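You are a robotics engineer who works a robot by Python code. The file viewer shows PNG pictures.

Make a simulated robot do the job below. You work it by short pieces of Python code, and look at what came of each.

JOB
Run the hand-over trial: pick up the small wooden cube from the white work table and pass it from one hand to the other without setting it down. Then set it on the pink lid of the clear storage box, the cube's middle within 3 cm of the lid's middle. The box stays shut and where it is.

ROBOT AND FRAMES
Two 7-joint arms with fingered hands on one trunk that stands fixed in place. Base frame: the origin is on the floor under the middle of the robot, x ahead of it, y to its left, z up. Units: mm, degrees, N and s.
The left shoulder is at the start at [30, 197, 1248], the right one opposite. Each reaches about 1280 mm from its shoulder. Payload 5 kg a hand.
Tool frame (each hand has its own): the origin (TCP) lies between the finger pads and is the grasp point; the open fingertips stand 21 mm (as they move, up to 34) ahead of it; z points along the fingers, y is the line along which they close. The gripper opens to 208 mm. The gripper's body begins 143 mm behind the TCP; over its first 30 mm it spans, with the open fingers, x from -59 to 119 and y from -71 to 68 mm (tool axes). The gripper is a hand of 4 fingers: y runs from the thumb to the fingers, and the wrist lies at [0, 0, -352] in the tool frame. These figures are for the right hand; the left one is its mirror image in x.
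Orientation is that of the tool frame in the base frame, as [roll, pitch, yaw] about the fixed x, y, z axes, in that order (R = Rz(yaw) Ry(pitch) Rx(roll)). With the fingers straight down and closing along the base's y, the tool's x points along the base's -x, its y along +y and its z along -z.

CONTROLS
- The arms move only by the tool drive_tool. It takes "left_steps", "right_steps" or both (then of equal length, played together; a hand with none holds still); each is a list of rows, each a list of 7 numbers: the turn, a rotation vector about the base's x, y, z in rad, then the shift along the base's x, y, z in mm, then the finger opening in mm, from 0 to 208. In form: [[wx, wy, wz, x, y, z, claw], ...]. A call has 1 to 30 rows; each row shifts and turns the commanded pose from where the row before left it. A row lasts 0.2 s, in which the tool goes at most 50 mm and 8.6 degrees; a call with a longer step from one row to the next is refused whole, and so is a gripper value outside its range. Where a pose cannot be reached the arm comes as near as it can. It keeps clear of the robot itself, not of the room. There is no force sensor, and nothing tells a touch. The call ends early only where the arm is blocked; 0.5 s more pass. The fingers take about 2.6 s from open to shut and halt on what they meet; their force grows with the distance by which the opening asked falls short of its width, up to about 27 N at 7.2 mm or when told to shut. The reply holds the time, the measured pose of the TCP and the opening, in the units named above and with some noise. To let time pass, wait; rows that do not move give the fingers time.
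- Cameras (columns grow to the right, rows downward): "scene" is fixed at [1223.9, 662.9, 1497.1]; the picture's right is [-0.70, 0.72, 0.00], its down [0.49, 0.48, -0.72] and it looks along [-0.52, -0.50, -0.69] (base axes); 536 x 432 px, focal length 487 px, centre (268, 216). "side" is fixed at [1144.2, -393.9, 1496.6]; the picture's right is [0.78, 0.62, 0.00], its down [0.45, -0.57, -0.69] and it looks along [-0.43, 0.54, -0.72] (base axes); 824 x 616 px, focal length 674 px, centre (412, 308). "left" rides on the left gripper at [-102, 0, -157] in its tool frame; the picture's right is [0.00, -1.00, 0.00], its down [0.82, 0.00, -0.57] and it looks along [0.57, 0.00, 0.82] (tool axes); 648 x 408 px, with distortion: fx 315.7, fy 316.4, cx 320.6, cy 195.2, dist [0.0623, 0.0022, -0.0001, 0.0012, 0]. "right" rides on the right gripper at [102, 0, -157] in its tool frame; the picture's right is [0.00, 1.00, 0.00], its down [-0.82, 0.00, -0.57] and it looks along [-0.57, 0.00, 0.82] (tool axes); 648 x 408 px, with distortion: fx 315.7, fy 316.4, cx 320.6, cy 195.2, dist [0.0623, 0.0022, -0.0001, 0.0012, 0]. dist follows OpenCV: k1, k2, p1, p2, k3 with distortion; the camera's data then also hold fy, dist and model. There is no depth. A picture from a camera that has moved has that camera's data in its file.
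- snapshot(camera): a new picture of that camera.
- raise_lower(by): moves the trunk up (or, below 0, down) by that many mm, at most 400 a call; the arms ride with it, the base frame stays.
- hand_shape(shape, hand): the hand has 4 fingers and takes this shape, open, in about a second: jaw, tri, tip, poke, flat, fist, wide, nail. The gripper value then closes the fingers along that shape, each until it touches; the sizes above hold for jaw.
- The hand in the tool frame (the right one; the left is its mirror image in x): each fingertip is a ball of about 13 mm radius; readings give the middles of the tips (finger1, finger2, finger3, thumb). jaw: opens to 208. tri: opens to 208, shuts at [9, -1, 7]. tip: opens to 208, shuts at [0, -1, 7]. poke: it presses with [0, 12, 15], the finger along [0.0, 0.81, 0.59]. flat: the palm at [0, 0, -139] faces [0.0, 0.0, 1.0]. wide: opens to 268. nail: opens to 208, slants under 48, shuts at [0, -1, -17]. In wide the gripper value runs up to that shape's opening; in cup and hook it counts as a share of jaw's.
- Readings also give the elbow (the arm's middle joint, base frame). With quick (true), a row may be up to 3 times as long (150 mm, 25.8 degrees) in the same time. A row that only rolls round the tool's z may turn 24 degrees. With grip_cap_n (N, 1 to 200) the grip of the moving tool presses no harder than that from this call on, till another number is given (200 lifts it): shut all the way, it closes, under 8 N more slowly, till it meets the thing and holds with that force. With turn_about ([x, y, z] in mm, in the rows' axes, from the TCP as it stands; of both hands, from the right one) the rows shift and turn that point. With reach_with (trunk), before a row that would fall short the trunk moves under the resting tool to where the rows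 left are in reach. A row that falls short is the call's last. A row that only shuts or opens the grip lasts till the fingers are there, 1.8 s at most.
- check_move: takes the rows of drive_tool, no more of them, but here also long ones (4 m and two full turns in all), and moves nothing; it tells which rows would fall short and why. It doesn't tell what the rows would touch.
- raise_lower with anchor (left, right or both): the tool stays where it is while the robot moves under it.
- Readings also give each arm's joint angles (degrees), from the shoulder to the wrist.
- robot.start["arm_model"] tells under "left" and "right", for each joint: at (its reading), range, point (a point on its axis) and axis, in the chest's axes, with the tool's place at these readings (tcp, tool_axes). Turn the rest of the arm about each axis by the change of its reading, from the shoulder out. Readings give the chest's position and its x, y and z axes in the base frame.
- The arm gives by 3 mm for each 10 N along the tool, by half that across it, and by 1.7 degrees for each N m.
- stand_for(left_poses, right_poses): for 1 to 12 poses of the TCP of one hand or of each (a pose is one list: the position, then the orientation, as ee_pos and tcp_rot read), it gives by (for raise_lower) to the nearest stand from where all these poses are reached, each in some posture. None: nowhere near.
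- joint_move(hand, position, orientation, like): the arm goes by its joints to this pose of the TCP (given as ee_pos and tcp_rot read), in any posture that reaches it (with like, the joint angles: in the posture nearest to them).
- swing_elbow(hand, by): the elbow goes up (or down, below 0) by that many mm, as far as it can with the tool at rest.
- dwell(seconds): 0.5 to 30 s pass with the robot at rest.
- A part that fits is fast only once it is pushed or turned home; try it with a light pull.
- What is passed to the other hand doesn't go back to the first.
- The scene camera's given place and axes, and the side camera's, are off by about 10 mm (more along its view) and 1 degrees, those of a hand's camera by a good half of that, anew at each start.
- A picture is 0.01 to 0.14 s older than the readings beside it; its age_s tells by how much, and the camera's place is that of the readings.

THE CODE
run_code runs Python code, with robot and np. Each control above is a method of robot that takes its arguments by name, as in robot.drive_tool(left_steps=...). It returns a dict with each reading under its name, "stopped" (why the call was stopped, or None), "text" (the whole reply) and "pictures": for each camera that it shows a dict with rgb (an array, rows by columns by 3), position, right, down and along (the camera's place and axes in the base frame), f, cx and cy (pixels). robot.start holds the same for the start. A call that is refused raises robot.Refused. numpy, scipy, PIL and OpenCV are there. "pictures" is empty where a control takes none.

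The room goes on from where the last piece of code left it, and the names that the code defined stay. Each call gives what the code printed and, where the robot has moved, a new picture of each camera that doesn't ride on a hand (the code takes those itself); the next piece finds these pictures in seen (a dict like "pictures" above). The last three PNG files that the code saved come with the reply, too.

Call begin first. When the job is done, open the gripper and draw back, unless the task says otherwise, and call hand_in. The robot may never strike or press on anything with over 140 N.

Request:
begin()

```text
The code runs in /workdir/runs/start0.
time: 0.0
left_ee_pos: [616.4, 533.0, 960.5]
left_tcp_rot: [-179.9, 0.0, -179.9]
left_finger_gap: 207.8
left_shape: jaw
left_fingertips: [[-37.3, 116.9, 8.0], [0.0, 117.4, 7.9], [36.6, 116.6, 8.2], [0.3, -119.7, 6.2]]
left_joint angles: [9.0, 30.1, -23.9, 97.1, -8.0, 45.2, 66.2]
left_elbow: [299.5, 388.2, 1598.5]
right_ee_pos: [777.2, -210.4, 1011.0]
right_tcp_rot: [-179.9, -0.2, 180.0]
right_finger_gap: 207.8
right_shape: jaw
right_fingertips: [[37.1, 116.1, 9.4], [0.2, 116.1, 8.7], [-36.7, 115.5, 8.7], [0.2, -119.3, 5.7]]
right_joint angles: [-8.3, 42.2, -9.7, 81.9, -16.1, 57.5, -80.1]
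right_elbow: [376.7, -264.1, 1569.6]
trunk travel left (down, up): [-100.0, 390.0]
chest position: [4.3, 0.9, 1246.8]
chest axes: [[1.0, -0.0002, -0.0043], [0.0002, 1.0, -0.0011], [0.0043, 0.0011, 1.0]]
at 0 s; pictures: scene, side
```

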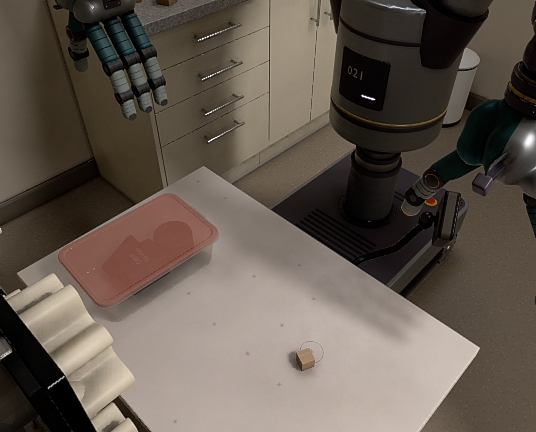

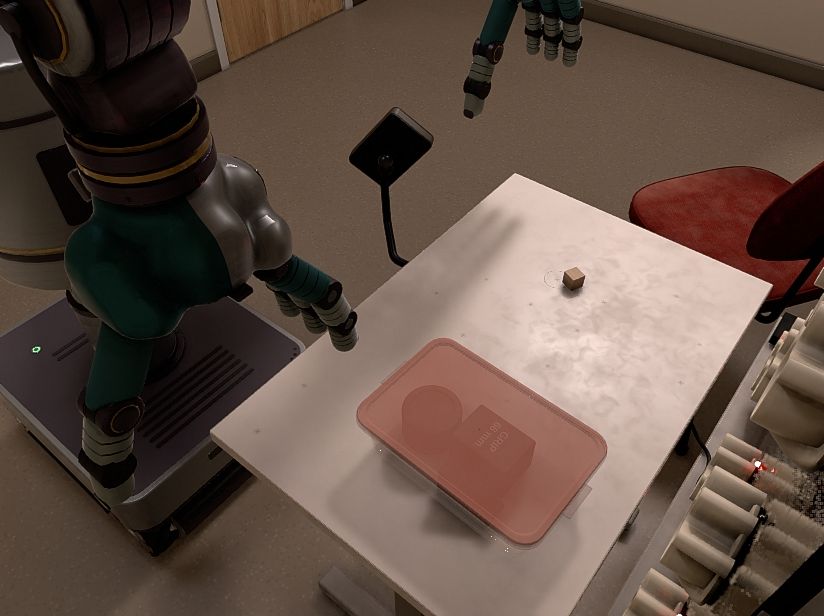

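```python
import numpy as np, cv2
from PIL import Image
print(robot.start.keys())
for k,v in robot.start.items():
    if k not in('pictures','text'): print(k,v)
P0=robot.start['pictures']
for k,v in P0.items():
    print(k,{a:b for a,b in v.items() if a!='rgb'})
for c in ['left','right']:
    r=robot.snapshot(camera=c)
    p=r['pictures'][c]
    print({a:b for a,b in p.items() if a!='rgb'})
    Image.fromarray(p['rgb']).save(c+'.png')
    P0[c]=p
```

```text
dict_keys(['stopped', 'text', 'time', 'left_ee_pos', 'left_tcp_rot', 'left_finger_gap', 'left_shape', 'left_fingertips', 'left_joint angles', 'left_elbow', 'right_ee_pos', 'right_tcp_rot', 'right_finger_gap', 'right_shape', 'right_fingertips', 'right_joint angles', 'right_elbow', 'trunk travel left (down, up)', 'chest position', 'chest axes', 'pictures', 'arm_model'])
stopped None
time 0.0
left_ee_pos [616.4, 533.0, 960.5]
left_tcp_rot [-179.9, 0.0, -179.9]
left_finger_gap 207.8
left_shape jaw
left_fingertips [[-37.3, 116.9, 8.0], [0.0, 117.4, 7.9], [36.6, 116.6, 8.2], [0.3, -119.7, 6.2]]
left_joint angles [9.0, 30.1, -23.9, 97.1, -8.0, 45.2, 66.2]
left_elbow [299.5, 388.2, 1598.5]
right_ee_pos [777.2, -210.4, 1011.0]
right_tcp_rot [-179.9, -0.2, 180.0]
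right_finger_gap 207.8
right_shape jaw
right_fingertips [[37.1, 116.1, 9.4], [0.2, 116.1, 8.7], [-36.7, 115.5, 8.7], [0.2, -119.3, 5.7]]
right_joint angles [-8.3, 42.2, -9.7, 81.9, -16.1, 57.5, -80.1]
right_elbow [376.7, -264.1, 1569.6]
trunk travel left (down, up) [-100.0, 390.0]
chest position [4.3, 0.9, 1246.8]
chest axes [[1.0, -0.0002, -0.0043], [0.0002, 1.0, -0.0011], [0.0043, 0.0011, 1.0]]
arm_model {'left': {'at': [8.99, 30.13, -23.86, 97.07, -7.99, 45.18, 66.21], 'range': [[-129.0, 129.0], [-84.0, 118.0], [-147.0, 147.0], [2.0, 147.0], [-164.0, 164.0], [-115.0, 115.0], [-172.0, 172.0]], 'point': [[25.4, 134.7, -165.2], [24.7, 195.5, 2.0], [95.3, 248.5, 115.2], [291.3, 386.7, 352.9], [408.7, 444.7, 284.5], [605.2, 530.8, 74.5], [605.8, 530.9, 4.5]], 'axis': [[-0.004, 0.3419, 0.9398], [-0.1549, 0.9282, -0.3383], [-0.4924, -0.3694, -0.7881], [-0.4881, 0.8669, -0.1014], [-0.6545, -0.2867, 0.6996], [-0.4031, 0.9151, -0.0021], [-0.0078, -0.0011, 1.0]], 'slides': [False, False, False, False, False, False, False], 'tcp': [608.0, 531.2, -277.7], 'tool_axes': [[-1.0, 0.0002, -0.0078], [0.0002, 1.0, 0.0011], [0.0078, 0.0011, -1.0]]}, 'right': {'at': [-8.31, 42.25, -9.73, 81.85, -16.09, 57.54, -80.14], 'range': [[-129.0, 129.0], [-84.0, 118.0], [-147.0, 147.0], [2.0, 147.0], [-164.0, 164.0], [-115.0, 115.0], [-172.0, 172.0]], 'point': [[25.4, -137.0, -165.5], [24.7, -198.3, 1.6], [119.7, -221.7, 106.6], [373.7, -269.1, 323.9], [515.4, -256.6, 284.1], [766.3, -213.0, 124.8], [766.8, -212.9, 54.8]], 'axis': [[0.004, 0.3439, -0.939], [-0.146, 0.9291, 0.3397], [0.6622, -0.1634, 0.7313], [-0.0197, 0.9718, 0.2349], [0.8354, 0.1451, -0.5302], [-0.1711, 0.9853, 0.0], [0.0076, 0.0013, -1.0]], 'slides': [False, False, False, False, False, False, False], 'tcp': [769.0, -212.6, -227.3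], 'tool_axes': [[-1.0, 0.0001, -0.0076], [0.0001, 1.0, 0.0013], [0.0076, 0.0013, -1.0]]}}
scene {'position': array([1223.9,  662.9, 1497.1]), 'right': array([-0.6969,  0.7172,  0.    ]), 'down': array([ 0.495 ,  0.481 , -0.7237]), 'along': array([-0.519 , -0.5043, -0.6902]), 'f': 487.2, 'cx': 268.0, 'cy': 216.0, 'age_s': 0.094}
right {'position': array([ 676.2, -210.3, 1167.5]), 'right': array([ 4.7e-03,  1.0e+00, -9.0e-04]), 'down': array([ 0.8216, -0.0033,  0.5701]), 'along': array([ 0.5701, -0.0034, -0.8216]), 'f': 315.7, 'cx': 320.6, 'cy': 195.2, 'fy': 316.4, 'dist': array([ 0.0623,  0.0022, -0.0001,  0.0012,  0.    ]), 'model': 'radial', 'age_s': 0.021}
left {'position': array([ 719.1,  532.7, 1117.7]), 'right': array([ 3.2e-03, -1.0e+00,  5.0e-04]), 'down': array([-0.8201, -0.0024,  0.5722]), 'along': array([-0.5722, -0.0022, -0.8201]), 'f': 315.7, 'cx': 320.6, 'cy': 195.2, 'fy': 316.4, 'dist': array([ 0.0623,  0.0022, -0.0001,  0.0012,  0.    ]), 'model': 'radial', 'age_s': 0.034}
side {'position': array([1144.2, -393.9, 1496.6]), 'right': array([0.7838, 0.621 , 0.    ]), 'down': array([ 0.4487, -0.5663, -0.6914]), 'along': array([-0.4294,  0.5419, -0.7225]), 'f': 673.6, 'cx': 412.0, 'cy': 308.0, 'age_s': 0.092}
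{'position': array([ 719.1,  532.7, 1117.7]), 'right': array([ 3.2e-03, -1.0e+00,  5.0e-04]), 'down': array([-0.8201, -0.0024,  0.5722]), 'along': array([-0.5722, -0.0022, -0.8201]), 'f': 315.7, 'cx': 320.6, 'cy': 195.2, 'fy': 316.4, 'dist': array([ 0.0623,  0.0022, -0.0001,  0.0012,  0.    ]), 'model': 'radial', 'age_s': 0.034}
{'position': array([ 676.2, -210.3, 1167.5]), 'right': array([ 4.7e-03,  1.0e+00, -9.0e-04]), 'down': array([ 0.8216, -0.0033,  0.5701]), 'along': array([ 0.5701, -0.0034, -0.8216]), 'f': 315.7, 'cx': 320.6, 'cy': 195.2, 'fy': 316.4, 'dist': array([ 0.0623,  0.0022, -0.0001,  0.0012,  0.    ]), 'model': 'radial', 'age_s': 0.021}
at 0 s; pictures: left.png, right.png
```

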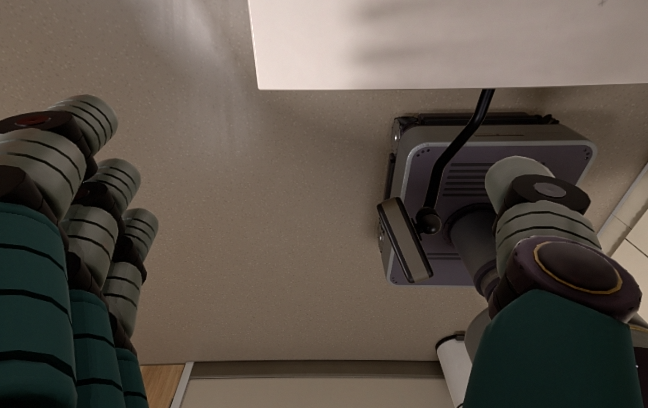

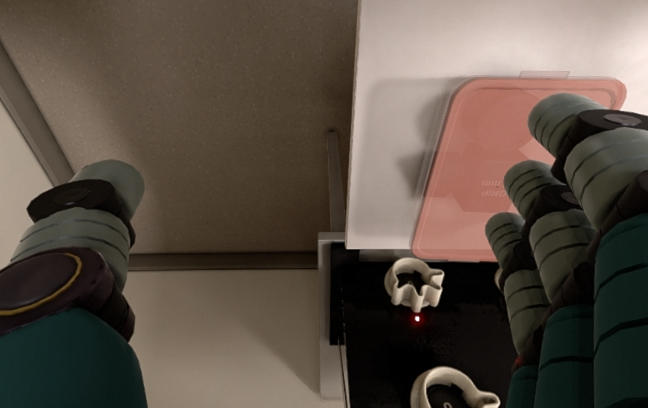

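```python
from scipy.spatial.transform import Rotation as Rot
def ray(p,u,v):
    if 'dist' in p:
        K=np.array([[p['f'],0,p['cx']],[0,p['fy'],p['cy']],[0,0,1]])
        x,y=cv2.undistortPoints(np.array([[[u,v]]],float),K,np.array(p['dist'],float))[0,0]
    else:
        x=(u-p['cx'])/p['f'];y=(v-p['cy'])/p['f']
    d=np.array(p['along'])+x*np.array(p['right'])+y*np.array(p['down'])
    return np.array(p['position'],float),d/np.linalg.norm(d)
def onz(p,u,v,z):
    o,d=ray(p,u,v);return o+d*(z-o[2])/d[2]
def tri(*obs):
    A=np.zeros((3,3));b=np.zeros(3);rs=[ray(*o) for o in obs]
    for o,d in rs:
        M=np.eye(3)-np.outer(d,d);A+=M;b+=M@o
    X=np.linalg.solve(A,b)
    return X,[round(float(np.linalg.norm(np.cross(X-o,d))),1) for o,d in rs]
def proj(p,X):
    d=np.array(X,float)-p['position'];x=d@p['right']/(d@p['along']);y=d@p['down']/(d@p['along'])
    if 'dist' in p:
        k1,k2,p1,p2,k3=p['dist'];r2=x*x+y*y;s=1+k1*r2+k2*r2*r2
        x,y=x*s+2*p1*x*y+p2*(r2+2*x*x),y*s+p1*(r2+2*y*y)+2*p2*x*y
        return np.array([p['cx']+p['f']*x,p['cy']+p['fy']*y])
    return np.array([p['cx']+p['f']*x,p['cy']+p['f']*y])
def crop(p,u,v,h,name,s=None):
    im=Image.fromarray(p['rgb']).crop((u-h,v-h,u+h,v+h))
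    s=s or max(1,800//(2*h))
    im.resize((2*h*s,2*h*s),Image.BICUBIC).save(name)
np.set_printoptions(precision=1,suppress=True)
crop(P0['scene'],305,358,25,'a.png');crop(P0['side'],573,278,25,'b.png')
S,D=P0['scene'],P0['side']
print(tri((S,305,359),(D,573,278)))
print(tri((S,203,166),(D,211,432)))
print(tri((S,479,347),(D,516,173)))
```

```text
(array([856.6, 399.6, 727.9]), [3.4, 3.4])
(array([ 614.7, -162.8,  715.7]), [3.4, 3.4])
(array([615.5, 606.2, 717.9]), [2.1, 2.1])
at 0 s; pictures: a.png, b.png
```

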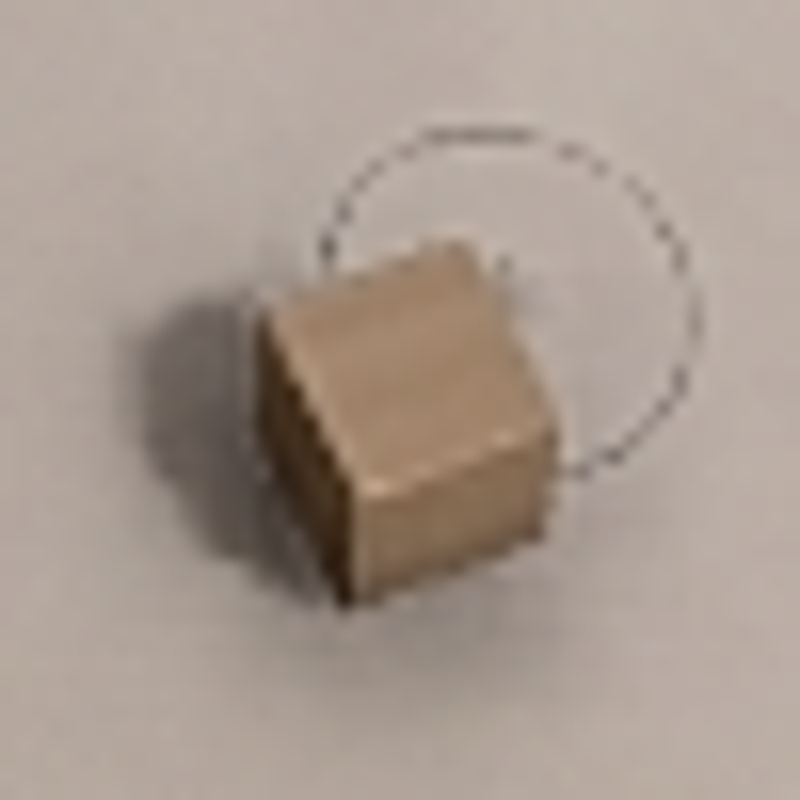

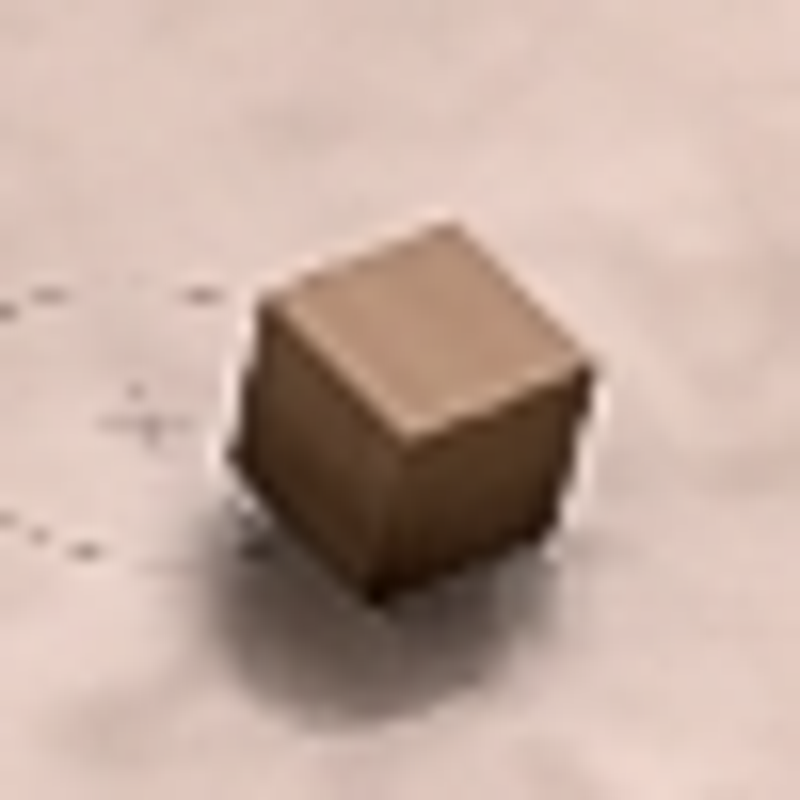

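```python
def cs(x,y): return (S,305-25+x/16,358-25+y/16)
def cd(x,y): return (D,573-25+x/16,278-25+y/16)
for pts in ([cs(262,312),cs(455,238),cs(558,425),cs(362,492)],[cd(265,298),cd(452,222),cd(595,362),cd(405,442)]):
    Q=np.array([onz(*a,742) for a in pts]);print(Q)
    for i in range(4):
        e=Q[(i+1)%4]-Q[i];print(np.linalg.norm(e).round(1),np.degrees(np.arctan2(e[1],e[0])).round(1))
crop(S,140,250,100,'a.png');crop(D,483,445,140,'b.png',3)
```

```text
[[868.  385.7 742. ]
 [846.5 394.8 742. ]
 [856.  417.5 742. ]
 [876.6 407.7 742. ]]
23.3 157.0
24.6 67.3
22.8 -25.6
23.6 -111.4
[[840.1 391.5 742. ]
 [849.5 413.5 742. ]
 [871.1 404.  742. ]
 [861.7 381.6 742. ]]
23.9 66.9
23.6 -23.9
24.2 -112.8
23.8 155.4
at 0 s; pictures: a.png, b.png
```

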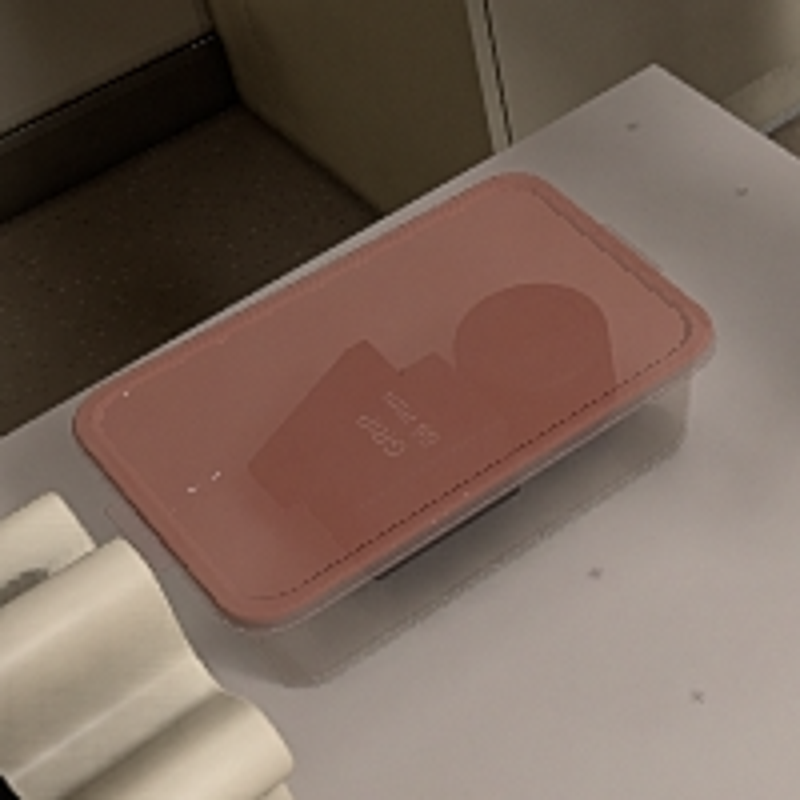

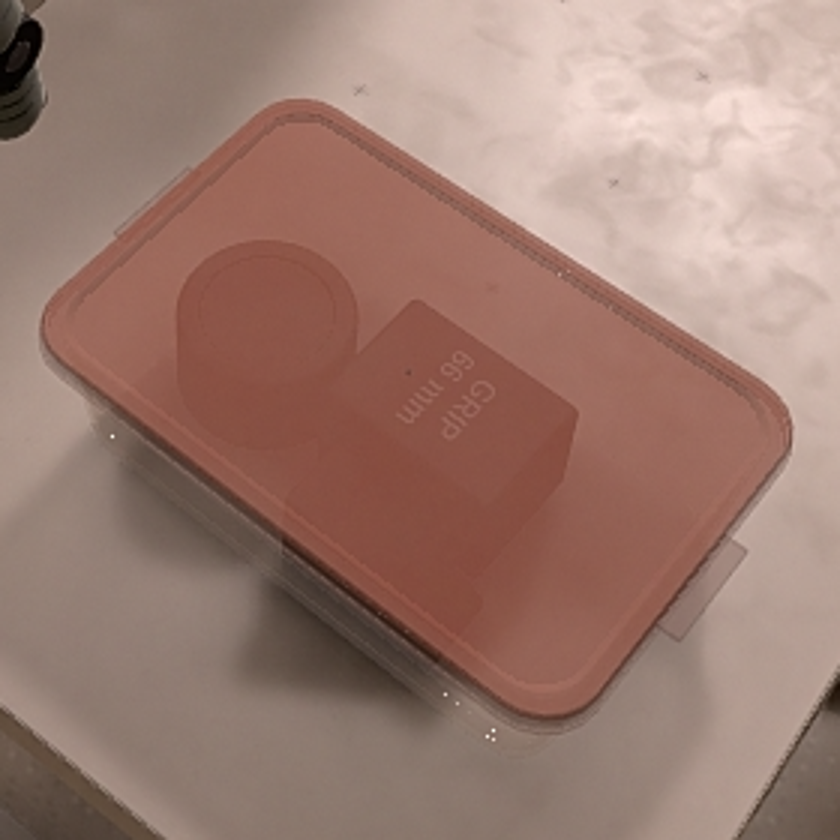

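```python
def lidmask(p,seed):
    im=cv2.GaussianBlur(p['rgb'],(3,3),0).astype(float)
    m=((im[...,0]/(im[...,1]+1))>1.33).astype(np.uint8)
    n,l=cv2.connectedComponents(m);m=(l==l[seed[1],seed[0]]).astype(np.uint8)
    c=max(cv2.findContours(m,cv2.RETR_EXTERNAL,cv2.CHAIN_APPROX_NONE)[0],key=len)[:,0]
    return c
cS=lidmask(S,(140,250));cD=lidmask(D,(483,445))
for z in (780,790,800,810,820):
    for p,c in((S,cS),(D,cD)):
        Q=np.array([onz(p,u,v,z)[:2] for u,v in c],np.float32)
        print(z,np.round(np.hstack(cv2.minAreaRect(Q)),1))
print('tablet',tri((S,450,218),(D,390,148)))
print('table far corners',onz(D,772,285,716),onz(S,17,272,716))
Image.fromarray(S['rgb']).resize((1072,864),Image.BICUBIC).save('a.png')
```

```text
780 [921.6   9.3 188.5 278.9  87.3]
780 [914.3  29.6 189.9 281.   87. ]
790 [925.8  18.4 185.9 275.   87.3]
790 [917.5  23.7 187.3 277.1  87. ]
800 [930.   27.5 183.3 271.1  87.3]
800 [920.7  17.7 184.6 273.2  87. ]
810 [934.2  36.7 180.6 267.3  87.3]
810 [923.9  11.8 182.  269.3  87. ]
820 [938.4  45.8 178.  263.4  87.3]
820 [927.1   5.9 179.3 265.3  87. ]
tablet (array([441.4, 426.8, 798.7]), [0.5, 0.5])
table far corners [1115.4  603.6  716. ] [1119.8 -163.8  716. ]
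at 0 s; pictures: a.png
```

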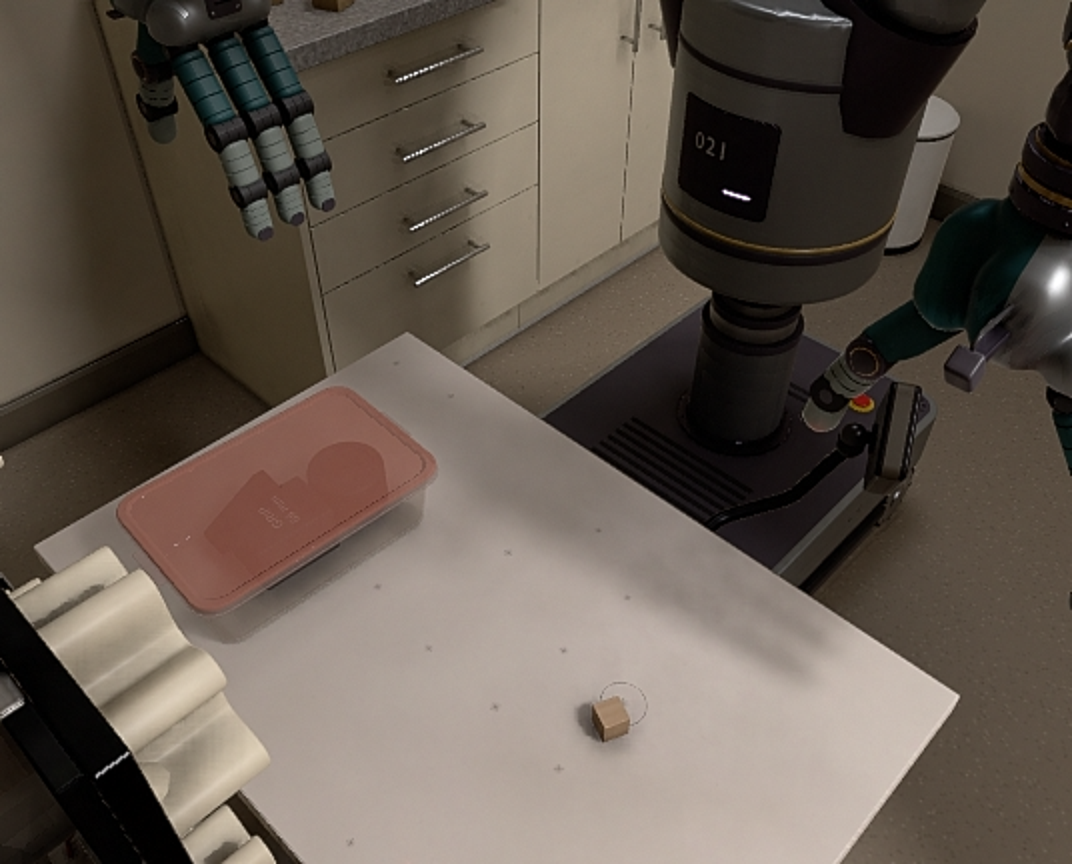

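```python
last=dict(robot.start)
def upd(r):
    global last
    last=r
    if r.get('stopped'): print('STOPPED',r['stopped'])
    return r
def pose(h,r=None):
    r=r or last
    return np.array(r[h+'_ee_pos'],float),Rot.from_euler('xyz',r[h+'_tcp_rot'],degrees=True).as_matrix()
def show(h):
    print(h,last[h+'_ee_pos'],last[h+'_tcp_rot'],'gap',last[h+'_finger_gap'],'\n  tips',last[h+'_fingertips'],'\n  q',last[h+'_joint angles'],'elbow',last[h+'_elbow'])
G={'left':208,'right':208}
def rows_to(h,p,R=None,gap=None,step=35,ang=6,n=None):
    p0,R0=pose(h)
    w=np.zeros(3) if R is None else Rot.from_matrix(R@R0.T).as_rotvec()
    d=np.array(p,float)-p0
    n=n or int(max(1,np.ceil(np.linalg.norm(d)/step),np.ceil(np.degrees(np.linalg.norm(w))/ang)))
    g=G[h] if gap is None else gap
    return [[*map(float,w/n),*map(float,d/n),float(g)] for _ in range(n)]
def move(h,p,R=None,gap=None,step=35,ang=6,**kw):
    rows=rows_to(h,p,R,gap,step,ang)
    if gap is not None: G[h]=gap
    for i in range(0,len(rows),30):
        r=upd(robot.drive_tool(**{h+'_steps':rows[i:i+30]},**kw))
        if r['stopped']: break
    return r
def grip(h,g,n=2,**kw):
    G[h]=g
    return upd(robot.drive_tool(**{h+'_steps':[[0,0,0,0,0,0,g]]*n},**kw))
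def snap(c,name=None):
    r=robot.snapshot(camera=c);p=r['pictures'][c];p['state']={k:v for k,v in r.items() if k!='pictures'}
    if name: Image.fromarray(p['rgb']).save(name)
    return p
def Rdown(yaw): # yaw of the closing axis relative to base +y
    return Rot.from_euler('z',yaw,degrees=True).as_matrix()@np.diag([-1.,1,-1])
r=upd(robot.hand_shape(shape='tip',hand='left'));print(r['text'])
r=move('left',[845,400,930],Rdown(-23),gap=70);print(r['text'])
L1=snap('left','a.png')
```

```text
time: 0.9
left_ee_pos: [616.3, 532.9, 960.2]
left_tcp_rot: [-179.9, -0.1, -179.9]
left_finger_gap: 207.9
left_shape: tip
left_fingertips: [[-37.6, 163.5, -19.4], [0.0, 117.4, 7.9], [37.3, 163.2, -19.3], [0.3, -119.7, 6.2]]
left_joint angles: [9.0, 30.2, -23.9, 97.0, -8.0, 45.3, 66.2]
left_elbow: [299.2, 387.1, 1596.1]
right_ee_pos: [777.4, -210.4, 1010.9]
right_tcp_rot: [-179.9, -0.2, 180.0]
right_finger_gap: 207.8
right_shape: jaw
right_fingertips: [[37.1, 116.1, 9.4], [0.2, 116.1, 8.7], [-36.7, 115.5, 8.7], [0.2, -119.3, 5.7]]
right_joint angles: [-8.3, 42.3, -9.7, 81.7, -16.1, 57.7, -80.1]
right_elbow: [380.6, -269.4, 1567.1]
trunk travel left (down, up): [-100.0, 390.0]
chest position: [4.4, 0.8, 1246.8]
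chest axes: [[1.0, 0.0, -0.0043], [0.0, 1.0, -0.001], [0.0043, 0.001, 1.0]]
time: 3.7
left_ee_pos: [844.2, 399.5, 932.6]
left_tcp_rot: [179.7, 0.3, 156.8]
left_finger_gap: 67.5
left_shape: tip
left_fingertips: [[-36.6, 160.9, -16.5], [0.2, 40.0, 6.9], [36.4, 160.9, -16.6], [-1.0, -52.5, 4.7]]
left_joint angles: [4.5, 53.4, -15.5, 62.5, -8.1, 60.1, 57.2]
left_elbow: [434.7, 323.1, 1469.9]
right_ee_pos: [777.4, -210.7, 1011.0]
right_tcp_rot: [-179.9, -0.2, 180.0]
right_finger_gap: 207.8
right_shape: jaw
right_fingertips: [[37.1, 116.1, 9.4], [0.2, 116.1, 8.7], [-36.7, 115.5, 8.7], [0.2, -119.3, 5.7]]
right_joint angles: [-8.4, 42.2, -9.7, 81.9, -16.1, 57.6, -80.1]
right_elbow: [379.2, -267.0, 1571.2]
left joints allow a turn about the tool's z of: [250.0, -140.0]
trunk travel left (down, up): [-100.0, 390.0]
chest position: [6.7, 0.9, 1244.9]
chest axes: [[1.0, -0.0001, -0.0048], [0.0001, 1.0, -0.0006], [0.0048, 0.0006, 1.0]]
at 4 s; pictures: scene, side, a.png
```

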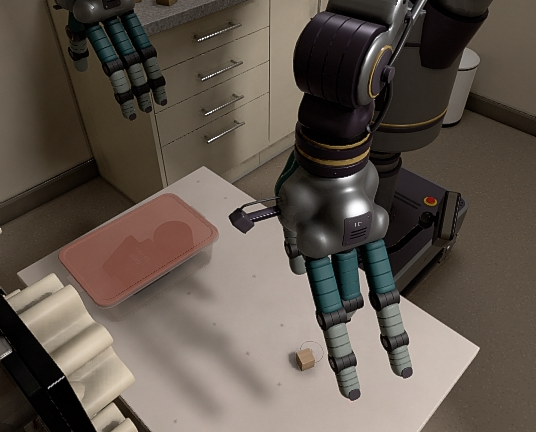

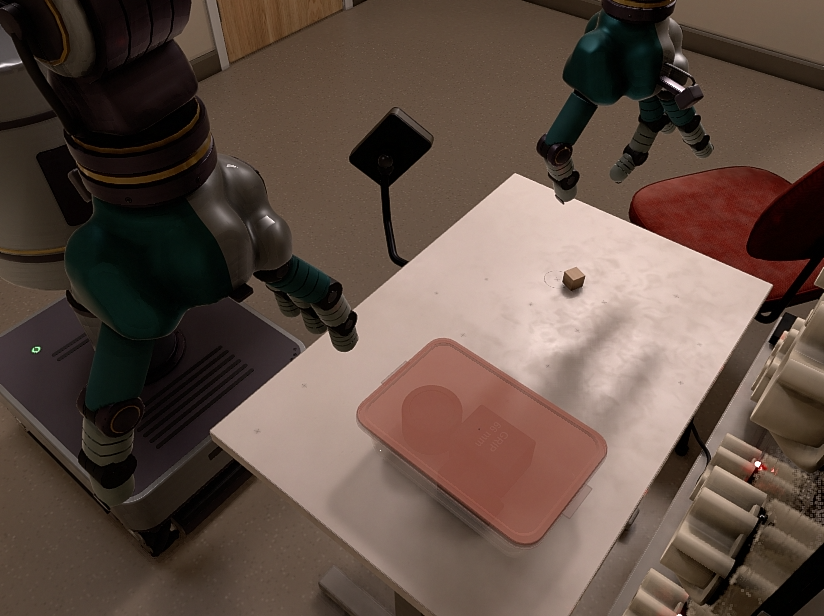

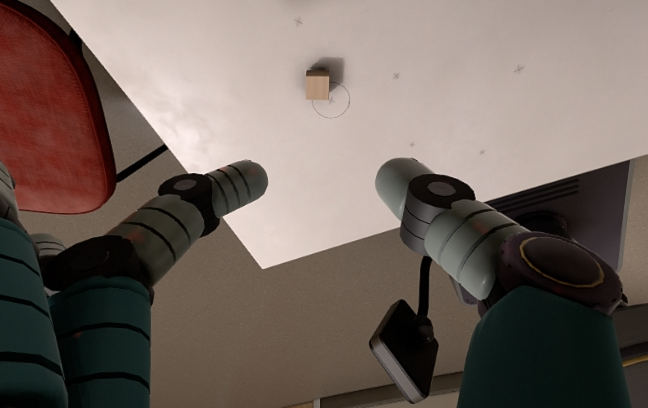

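```python
upd(robot.dwell(seconds=1));show('left')
L1=snap('left')
for g in (45,24):
    grip('left',g,3);upd(robot.dwell(seconds=0.7));show('left')
Lp=snap('left','a.png')
for t in (1,3):
    p,R=pose('left');print(proj(Lp,p+R@np.array(last['left_fingertips'][t])))
crop(Lp,320,150,100,'b.png')
```

```text
left [844.4, 399.5, 932.2] [179.8, 0.2, 156.8] gap 70.3 
  tips [[-37.1, 164.2, -19.7], [0.3, 47.2, 8.0], [37.3, 164.5, -20.4], [-0.4, -51.1, 4.9]] 
  q [4.5, 53.4, -15.5, 62.4, -8.1, 60.1, 57.2] elbow [438.8, 325.3, 1470.9]
left [844.4, 399.5, 932.2] [179.8, 0.2, 156.8] gap 43.9 
  tips [[-36.5, 164.0, -19.3], [0.2, 34.9, 9.1], [37.1, 164.2, -19.1], [0.1, -37.1, 5.8]] 
  q [4.5, 53.4, -15.5, 62.4, -8.1, 60.1, 57.2] elbow [438.8, 325.3, 1470.9]
left [844.4, 399.5, 932.2] [179.7, 0.2, 156.8] gap 24.0 
  tips [[-37.1, 164.6, -18.9], [-0.1, 24.5, 8.1], [36.8, 164.0, -19.3], [0.2, -27.6, 4.2]] 
  q [4.5, 53.4, -15.5, 62.4, -8.1, 60.1, 57.2] elbow [438.8, 325.3, 1470.9]
[280.2 175.9]
[366.2 180. ]
at 9 s; pictures: scene, side, a.png, b.png
```

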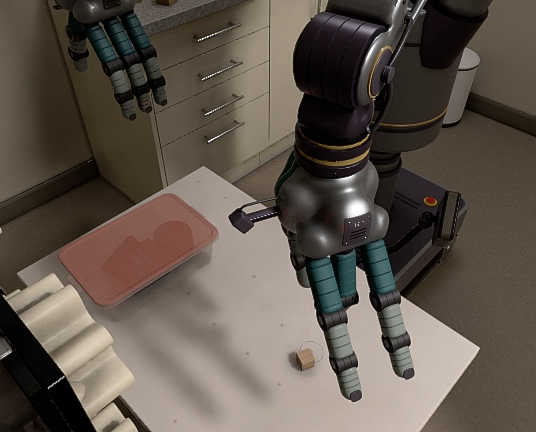

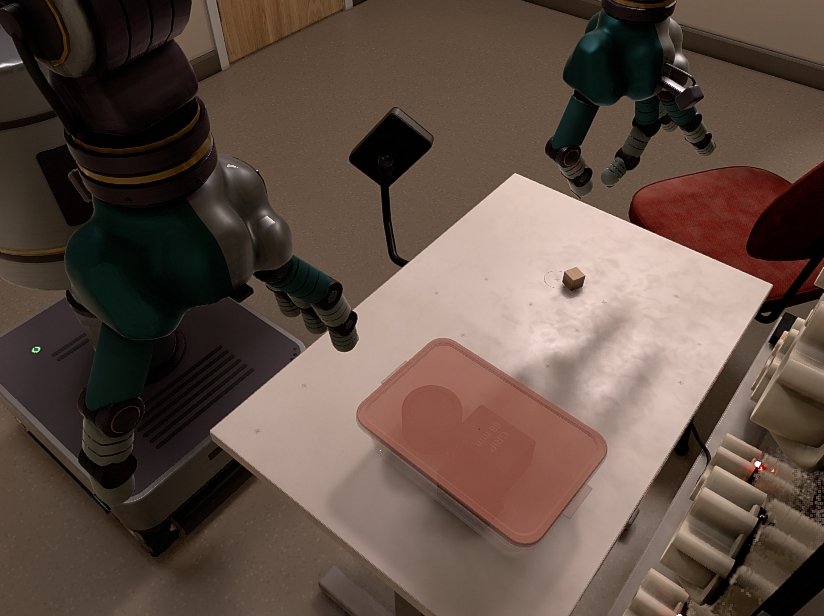

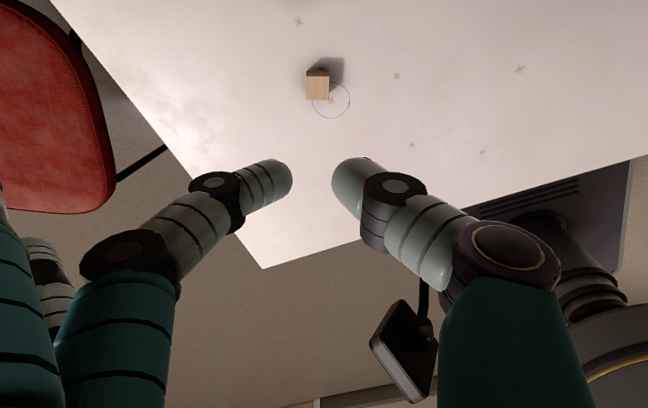

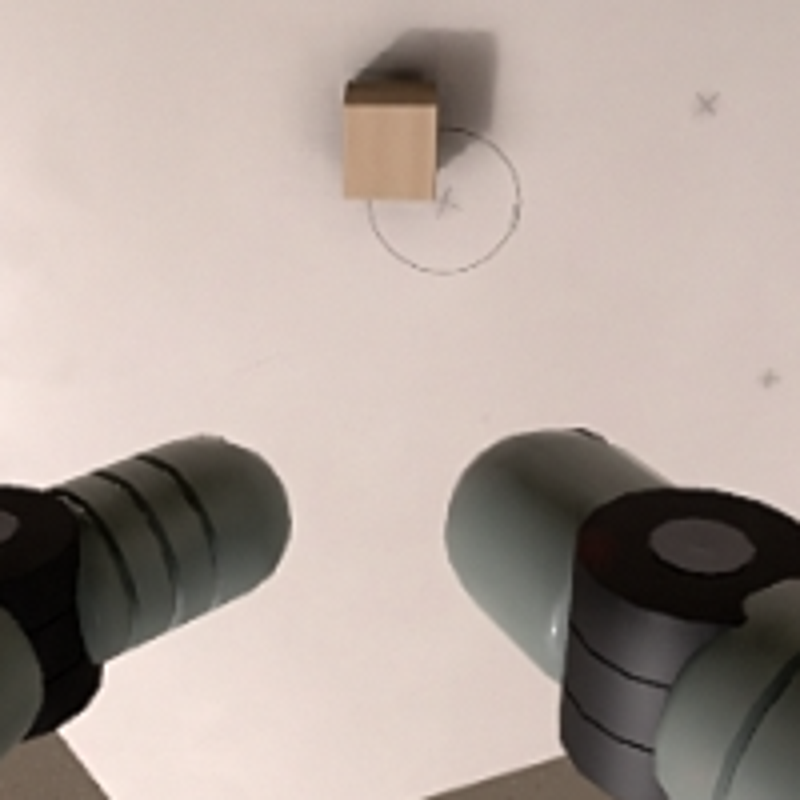

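```python
grip('left',70,2)
VL=[L1]
for pos,yaw in (([800,380,830],-23),([830,330,860],30),([830,400,860],-80),([780,330,900],-23)):
    move('left',pos,Rdown(yaw));upd(robot.dwell(seconds=0.6));show('left')
    VL.append(snap('left'))
W=np.vstack([np.hstack([VL[1]['rgb'],VL[2]['rgb']]),np.hstack([VL[3]['rgb'],VL[4]['rgb']])])
Image.fromarray(W).save('a.png')
```

```text
left [799.6, 379.8, 828.2] [-179.9, -0.2, 157.3] gap 70.1 
  tips [[-37.1, 164.6, -18.9], [-0.4, 48.7, 8.2], [36.8, 163.7, -19.4], [-0.1, -51.1, 6.0]] 
  q [4.8, 55.5, -16.4, 73.6, -8.1, 47.3, 58.9] elbow [443.1, 320.0, 1451.7]
left [830.9, 329.3, 860.9] [180.0, -0.1, -150.2] gap 70.1 
  tips [[-37.1, 164.6, -18.9], [0.2, 47.7, 7.6], [36.8, 163.7, -19.4], [-0.1, -51.1, 6.0]] 
  q [-5.1, 58.5, -27.6, 69.2, 4.5, 51.9, 107.7] elbow [459.1, 256.2, 1456.6]
left [831.3, 401.0, 861.0] [-179.9, 0.2, 100.1] gap 70.1 
  tips [[-37.1, 164.6, -18.9], [-0.4, 47.0, 7.5], [36.8, 163.7, -19.4], [-0.1, -51.1, 6.0]] 
  q [12.1, 55.7, -4.2, 65.2, -19.3, 55.5, 6.3] elbow [440.4, 361.6, 1434.4]
left [779.1, 329.8, 900.9] [179.6, -0.1, 156.9] gap 70.1 
  tips [[-37.1, 164.6, -18.9], [-0.3, 48.1, 8.6], [36.8, 163.7, -19.4], [-0.1, -51.1, 6.0]] 
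  q [-1.8, 48.4, -17.5, 81.2, -9.4, 48.4, 63.3] elbow [411.8, 297.3, 1516.7]
at 23 s; pictures: scene, side, a.png
```

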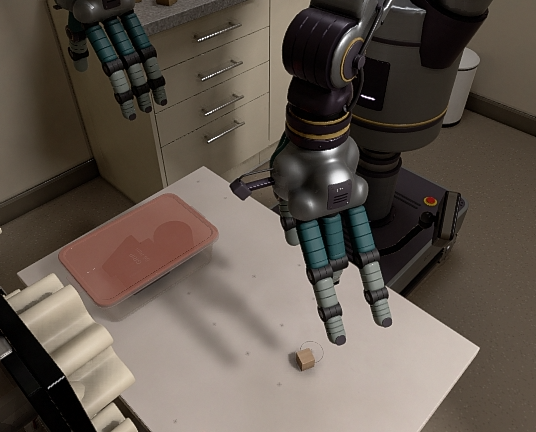

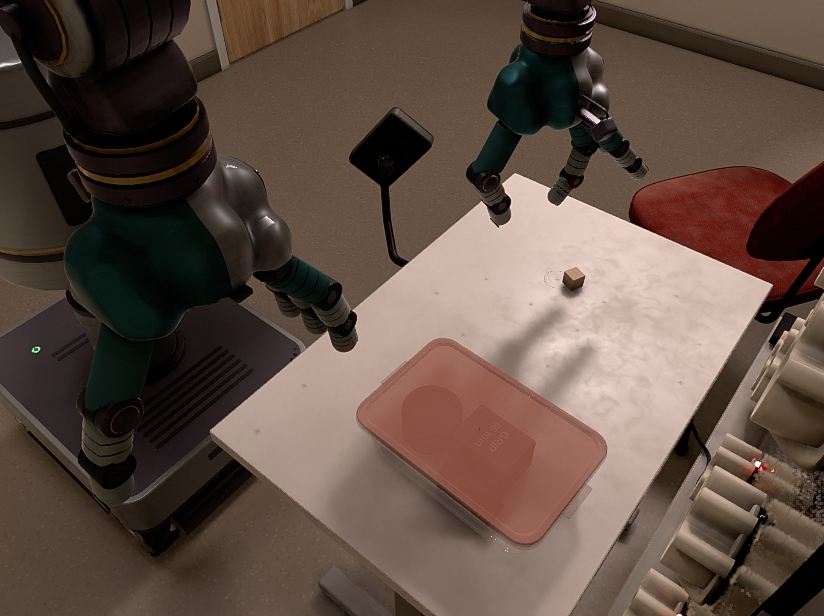

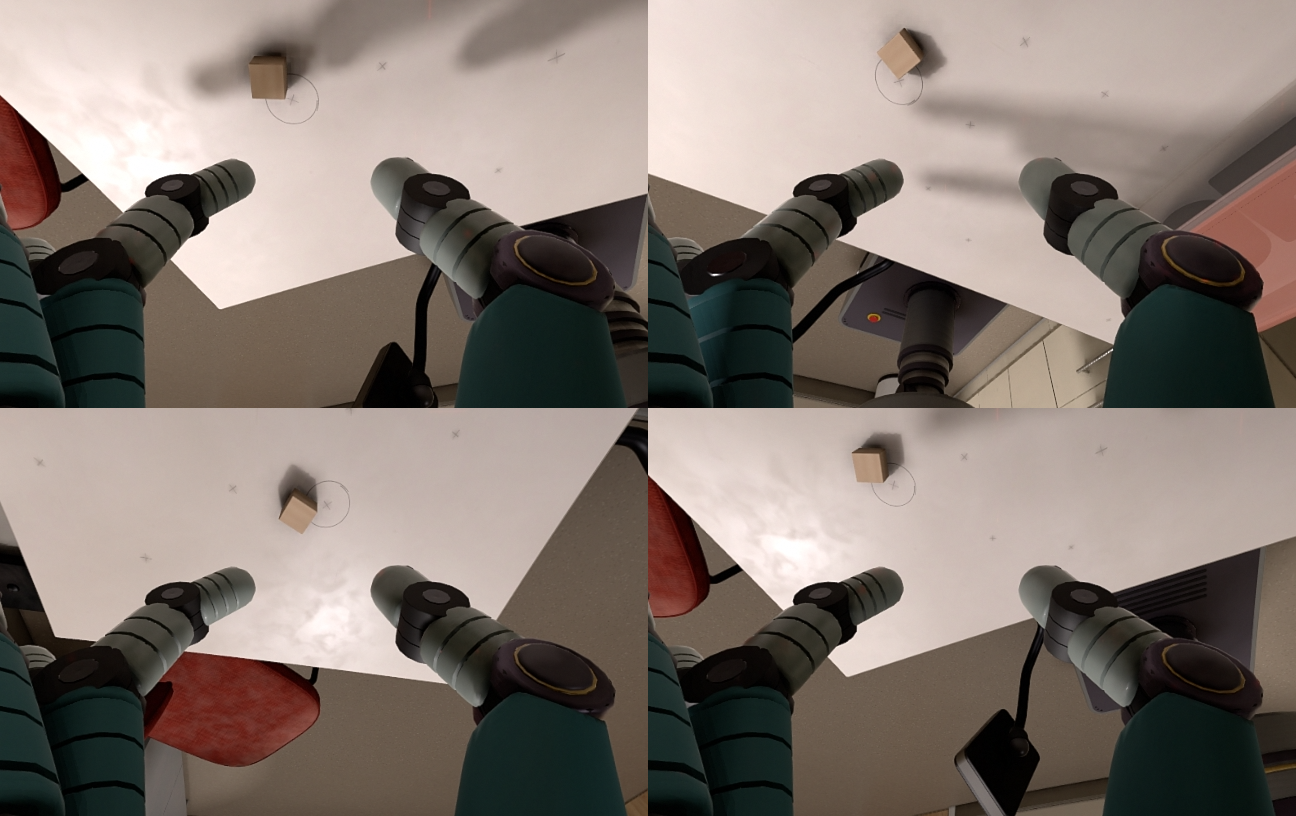

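```python
from scipy.optimize import least_squares
def refine(p,u,v,h=3):
    g=cv2.cvtColor(p['rgb'],cv2.COLOR_RGB2GRAY).astype(np.float32)
    d=cv2.GaussianBlur(g,(0,0),5)-cv2.GaussianBlur(g,(0,0),1.3)
    u,v=int(round(u)),int(round(v));w=d[v-h:v+h+1,u-h:u+h+1]
    j,i=np.unravel_index(w.argmax(),w.shape);U,V=u-h+i,v-h+j
    du=0.5*(d[V,U-1]-d[V,U+1])/(d[V,U-1]-2*d[V,U]+d[V,U+1]);dv=0.5*(d[V-1,U]-d[V+1,U])/(d[V-1,U]-2*d[V,U]+d[V+1,U])
    return (U+du,V+dv)
raw={0:[(331.8,100.3),(298,21),(396.5,76),(519,69),(412,144.5),(482,152)],
1:[(293,99),(382,66),(556,56),(498.5,170)],
2:[(377,42),(457,94),(516,148),(322,125),(281,187),(320,240)],
3:[(327,97),(233,80),(40,54),(146,150),(456,26)],
4:[(246,77),(316,49),(453,43),(345,130),(423,139)],
'S':[(254,276),(299,265),(313.5,298.5),(189,293),(214,324),(281.5,325),(247.5,353.5),(279,384),(175,421),(225,198),(198,182)],
'D':[(463,335),(577,330),(547,366),(511,298),(681,383),(258,430)]}
cams={**{i:VL[i] for i in range(5)},'S':S,'D':D}
for k,l in raw.items():
    print(k,[tuple(np.round(onz(cams[k],*refine(cams[k],*q,h=2),716)[:2]).astype(int).tolist()) for q in l])
```

```text
0 [(821, 397), (908, 398), (817, 319), (770, 196), (727, 322), (681, 243)]
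1 [(820, 397), (816, 318), (769, 195), (680, 242)]
2 [(899, 314), (899, 222), (887, 130), (811, 317), (720, 320), (674, 240)]
3 [(825, 393), (913, 394), (1073, 406), (1000, 482), (731, 318)]
4 [(821, 399), (817, 321), (770, 197), (727, 324), (681, 245)]
S [(785, 195), (698, 242), (743, 320), (907, 133), (919, 224), (832, 317), (918, 314), (922, 395), (1085, 318), (664, -27), (669, -122)]
D [(777, 196), (911, 314), (911, 224), (788, 307), (1078, 316), (658, -122)]
at 23 s; pictures: none, as the robot has not moved
```

```python
marks=np.array([(822,397),(910,396),(817,319),(770,196),(727,321),(681,243),(905,314),(905,223),(895,131),(1078,317),(662,-122)],float)
OBS=[]
for k,l in raw.items():
    for q in l:
        uv=refine(cams[k],*q,h=2);X=onz(cams[k],*uv,716)[:2]
        d=np.linalg.norm(marks-X,axis=1)
        if d.min()<20: OBS.append((k,int(d.argmin()),np.array(uv)))
def corr(p,c):
    M=np.column_stack([p['right'],p['down'],p['along']]);q=dict(p)
    q['position']=p['position']+M@c[:3];M2=M@Rot.from_rotvec(np.radians(c[3:6])).as_matrix()
    q['right'],q['down'],q['along']=M2.T;return q
def res(x):
    cl,cS_,cD_=x[:6],x[6:12],x[12:18];z=x[18];m=x[19:19+2*len(marks)].reshape(-1,2);nz=x[19+2*len(marks):].reshape(5,6)
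    C={i:corr(corr(VL[i],cl),nz[i]) for i in range(5)};C['S']=corr(S,cS_);C['D']=corr(D,cD_)
    r=[(proj(C[k],[*m[j],z])-uv)/0.4 for k,j,uv in OBS]
    pr=np.array([6,6,6,.6,.6,.6]);pf=np.array([10,10,15,1,1,1])
    return np.hstack(r+[cl/pr,cS_/pf,cD_/pf,(nz/np.array([.3,.3,.3,.06,.06,.06])).ravel()])
x0=np.hstack([np.zeros(18),716,marks.ravel(),np.zeros(30)])
s=least_squares(res,x0,loss='soft_l1')
np.set_printoptions(precision=2)
print(s.x[:19],np.abs(s.fun[:2*len(OBS)]).max()*.4,np.std(s.fun[:2*len(OBS)])*.4)
cov=np.linalg.inv(s.jac.T@s.jac);print(np.sqrt(np.diag(cov))[:19])
CL,CS,CD,ZT=s.x[:6],s.x[6:12],s.x[12:18],s.x[18];MK=s.x[19:19+2*len(marks)].reshape(-1,2);print(MK)
p,R=pose('left',Lp['state'])
for t in ([0,24.5,8.1],[0,-27.6,4.6]): print(proj(corr(Lp,CL),p+R@np.array(t)))
crop(VL[1],268,78,40,'a.png')
```

```text
[  4.15  -1.73   1.19  -0.02   0.25   0.38   5.46 -11.11   4.88   0.09
   0.2    0.09  -4.66  -5.65  -3.13  -0.12  -0.26  -0.11 719.38] 0.3255107530510486 0.1016522345675959
[1.3  3.45 4.56 0.23 0.25 0.32 5.55 6.44 5.7  0.28 0.34 0.35 8.58 8.
 7.41 0.43 0.47 0.31 6.1 ]
[[ 820.01  390.12]
 [ 906.46  390.99]
 [ 815.98  313.31]
 [ 768.74  191.52]
 [ 727.09  316.82]
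 [ 681.42  238.58]
 [ 902.32  309.88]
 [ 902.79  219.93]
 [ 890.37  128.57]
 [1069.52  313.45]
 [ 650.83 -126.89]]
Traceback (most recent call last):
  File "code9", line 25, in <module>
    p,R=pose('left',Lp['state'])
        ~~~~^^^^^^^^^^^^^^^^^^^^
  File "code5", line 10, in pose
    return np.array(r[h+'_ee_pos'],float),Rot.from_euler('xyz',r[h+'_tcp_rot'],degrees=True).as_matrix()
                    ~^^^^^^^^^^^^^
KeyError: 'left_ee_pos'
at 23 s; pictures: none, as the robot has not moved
```

```python
print(Lp['state'].keys())
def Rt(yaw,ax,a): return Rdown(yaw)@Rot.from_euler(ax,a,degrees=True).as_matrix()
for pos,Rr in (([810,340,860],Rt(-10,'x',30)),([810,340,870],Rt(-10,'x',-25)),([850,340,860],Rt(-10,'y',-30))):
    print(Rr[:,2]);move('left',pos,Rr);upd(robot.dwell(seconds=0.6));show('left')
    VL.append(snap('left'))
ims=[]
for p in VL[5:]:
    im=p['rgb'].copy()
    for m in MK:
        u=proj(corr(p,CL),[*m,ZT])
        if abs(u).max()<2000: cv2.circle(im,tuple(int(round(a)) for a in u),9,(0,255,0),1)
    ims.append(im)
Image.fromarray(np.vstack(ims)).save('a.png')
```

```text
dict_keys(['stopped', 'text', 'taken'])
[-0.09 -0.49 -0.87]
left [811.2, 341.5, 860.3] [-149.7, 0.0, 170.1] gap 70.3 
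  tips [[-37.1, 164.6, -18.9], [-0.3, 48.1, 8.6], [36.8, 163.7, -19.4], [-0.1, -51.1, 6.0]] 
  q [20.4, 63.7, -3.8, 50.3, 11.1, 74.7, 54.8] elbow [448.7, 406.0, 1354.9]
[ 0.07  0.42 -0.91]
left [808.5, 338.4, 870.2] [154.9, 0.3, 170.0] gap 70.3 
  tips [[-37.1, 164.6, -18.9], [-0.3, 48.1, 8.6], [36.8, 163.7, -19.4], [-0.1, -51.1, 6.0]] 
  q [-22.8, 62.0, -39.5, 82.8, -17.0, 39.5, 95.0] elbow [444.8, 128.0, 1480.5]
[ 0.49 -0.09 -0.87]
left [850.2, 340.6, 858.3] [-179.9, 29.9, 169.7] gap 70.3 
  tips [[-37.1, 164.6, -18.9], [-0.3, 48.1, 8.6], [36.8, 163.7, -19.4], [-0.1, -51.1, 6.0]] 
  q [13.4, 44.8, -4.4, 97.9, -12.6, 5.1, 71.1] elbow [386.5, 385.5, 1505.4]
at 31 s; pictures: scene, side, a.png
```

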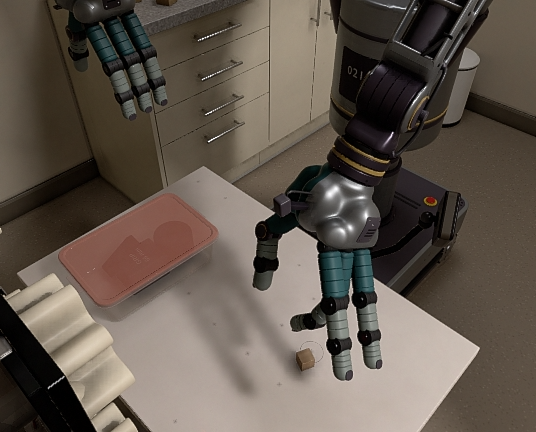

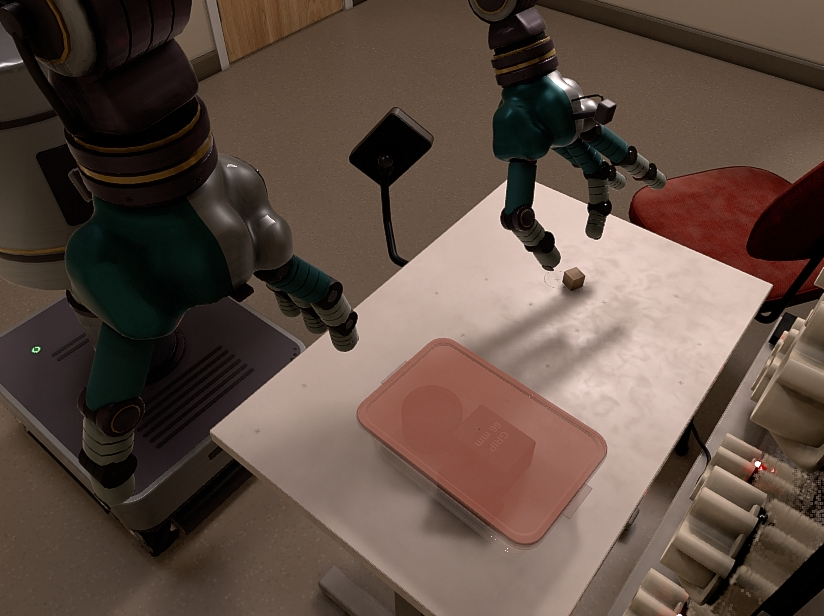

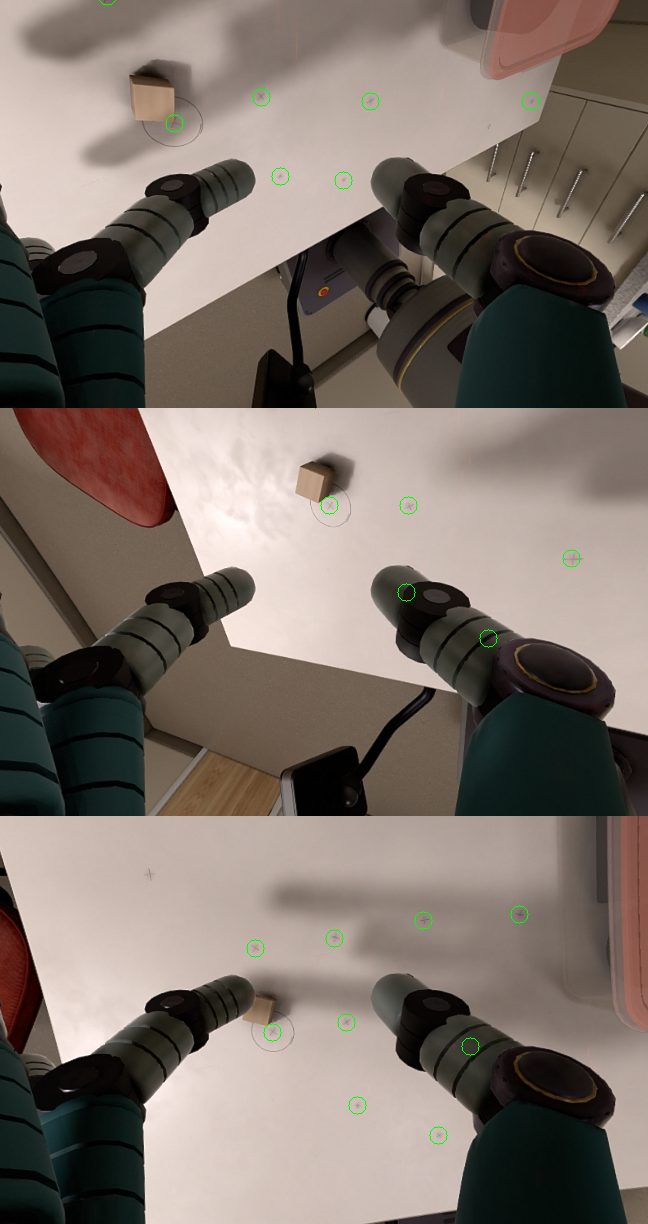

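```python
vis={5:[0,2,3,4,5,10],6:[0,2,3],7:[0,1,2,4,5,6,7,8]}
for k,js in vis.items():
    for j in js:
        u=proj(corr(VL[k],CL),[*MK[j],ZT]);OBS.append((k,j,np.array(refine(VL[k],*u,h=3))))
NV=8
def res(x):
    cl,cS_,cD_=x[:6],x[6:12],x[12:18];z=x[18];m=x[19:19+2*len(marks)].reshape(-1,2);nz=x[19+2*len(marks):].reshape(NV,6)
    C={i:corr(corr(VL[i],cl),nz[i]) for i in range(NV)};C['S']=corr(S,cS_);C['D']=corr(D,cD_)
    r=[(proj(C[k],[*m[j],z])-uv)/0.25 for k,j,uv in OBS]
    pr=np.array([6,6,6,.6,.6,.6]);pf=np.array([10,10,15,1,1,1])
    return np.hstack(r+[cl/pr,cS_/pf,cD_/pf,(nz/np.array([.3,.3,.3,.06,.06,.06])).ravel()])
s=least_squares(res,np.hstack([s.x,np.zeros(18)]),loss='soft_l1')
print(s.x[:19],np.abs(s.fun[:2*len(OBS)]).max()*.25,np.std(s.fun[:2*len(OBS)])*.25)
cov=np.linalg.inv(s.jac.T@s.jac);print(np.sqrt(np.diag(cov))[:19])
CL,CS,CD,ZT=s.x[:6],s.x[6:12],s.x[12:18],s.x[18];MK=s.x[19:19+2*len(marks)].reshape(-1,2)
print(s.x[19+2*len(marks):].reshape(NV,6))
def toolcam(h,c):
    sx=-1 if h=='left' else 1
    a=np.radians(34.8)
    p=dict(Lp);p.update(position=np.array([102.*sx,0,-157]),right=np.array([0,1.*sx,0]),down=np.array([-np.cos(a)*sx,0,-np.sin(a)]),along=np.array([-np.sin(a)*sx,0,np.cos(a)]))
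    return corr(p,c)
pp,RR=pose('left');print(RR.T@(VL[7]['position']-pp),RR.T@VL[7]['along']*100)
TL=toolcam('left',CL)
for t in ([0,24.5,8.1],[0,-27.6,4.6]): print(proj(TL,t))
crop(VL[1],268,78,40,'a.png')
```

```text
[  5.75  -1.43   0.97   0.05   0.02   0.27   4.92 -10.8    2.16   0.13
   0.2    0.05  -6.03  -7.75  -7.37  -0.29  -0.25  -0.15 718.23] 0.7311077003988942 0.13043082224837776
[0.72 0.81 0.97 0.12 0.13 0.15 3.7  3.41 4.26 0.18 0.22 0.18 7.42 5.72
 5.91 0.32 0.41 0.16 1.13]
[[ 0.15  0.04 -0.17 -0.    0.07  0.02]
 [-0.19  0.13 -0.33 -0.02  0.01 -0.05]
 [-0.1  -0.01 -0.18 -0.   -0.02 -0.  ]
 [-0.1  -0.06  0.12  0.   -0.02 -0.03]
 [ 0.46 -0.05 -0.1   0.02  0.11  0.06]
 [ 0.11  0.01  0.21 -0.02 -0.01  0.01]
 [-0.03 -0.31  0.2   0.08 -0.04  0.01]
 [-0.1   0.21  0.2  -0.03 -0.05 -0.02]]
[-101.57   -0.81 -157.88] [57.2  -0.14 82.02]
[270.84 180.88]
[356.8  183.59]
at 31 s; pictures: a.png
```

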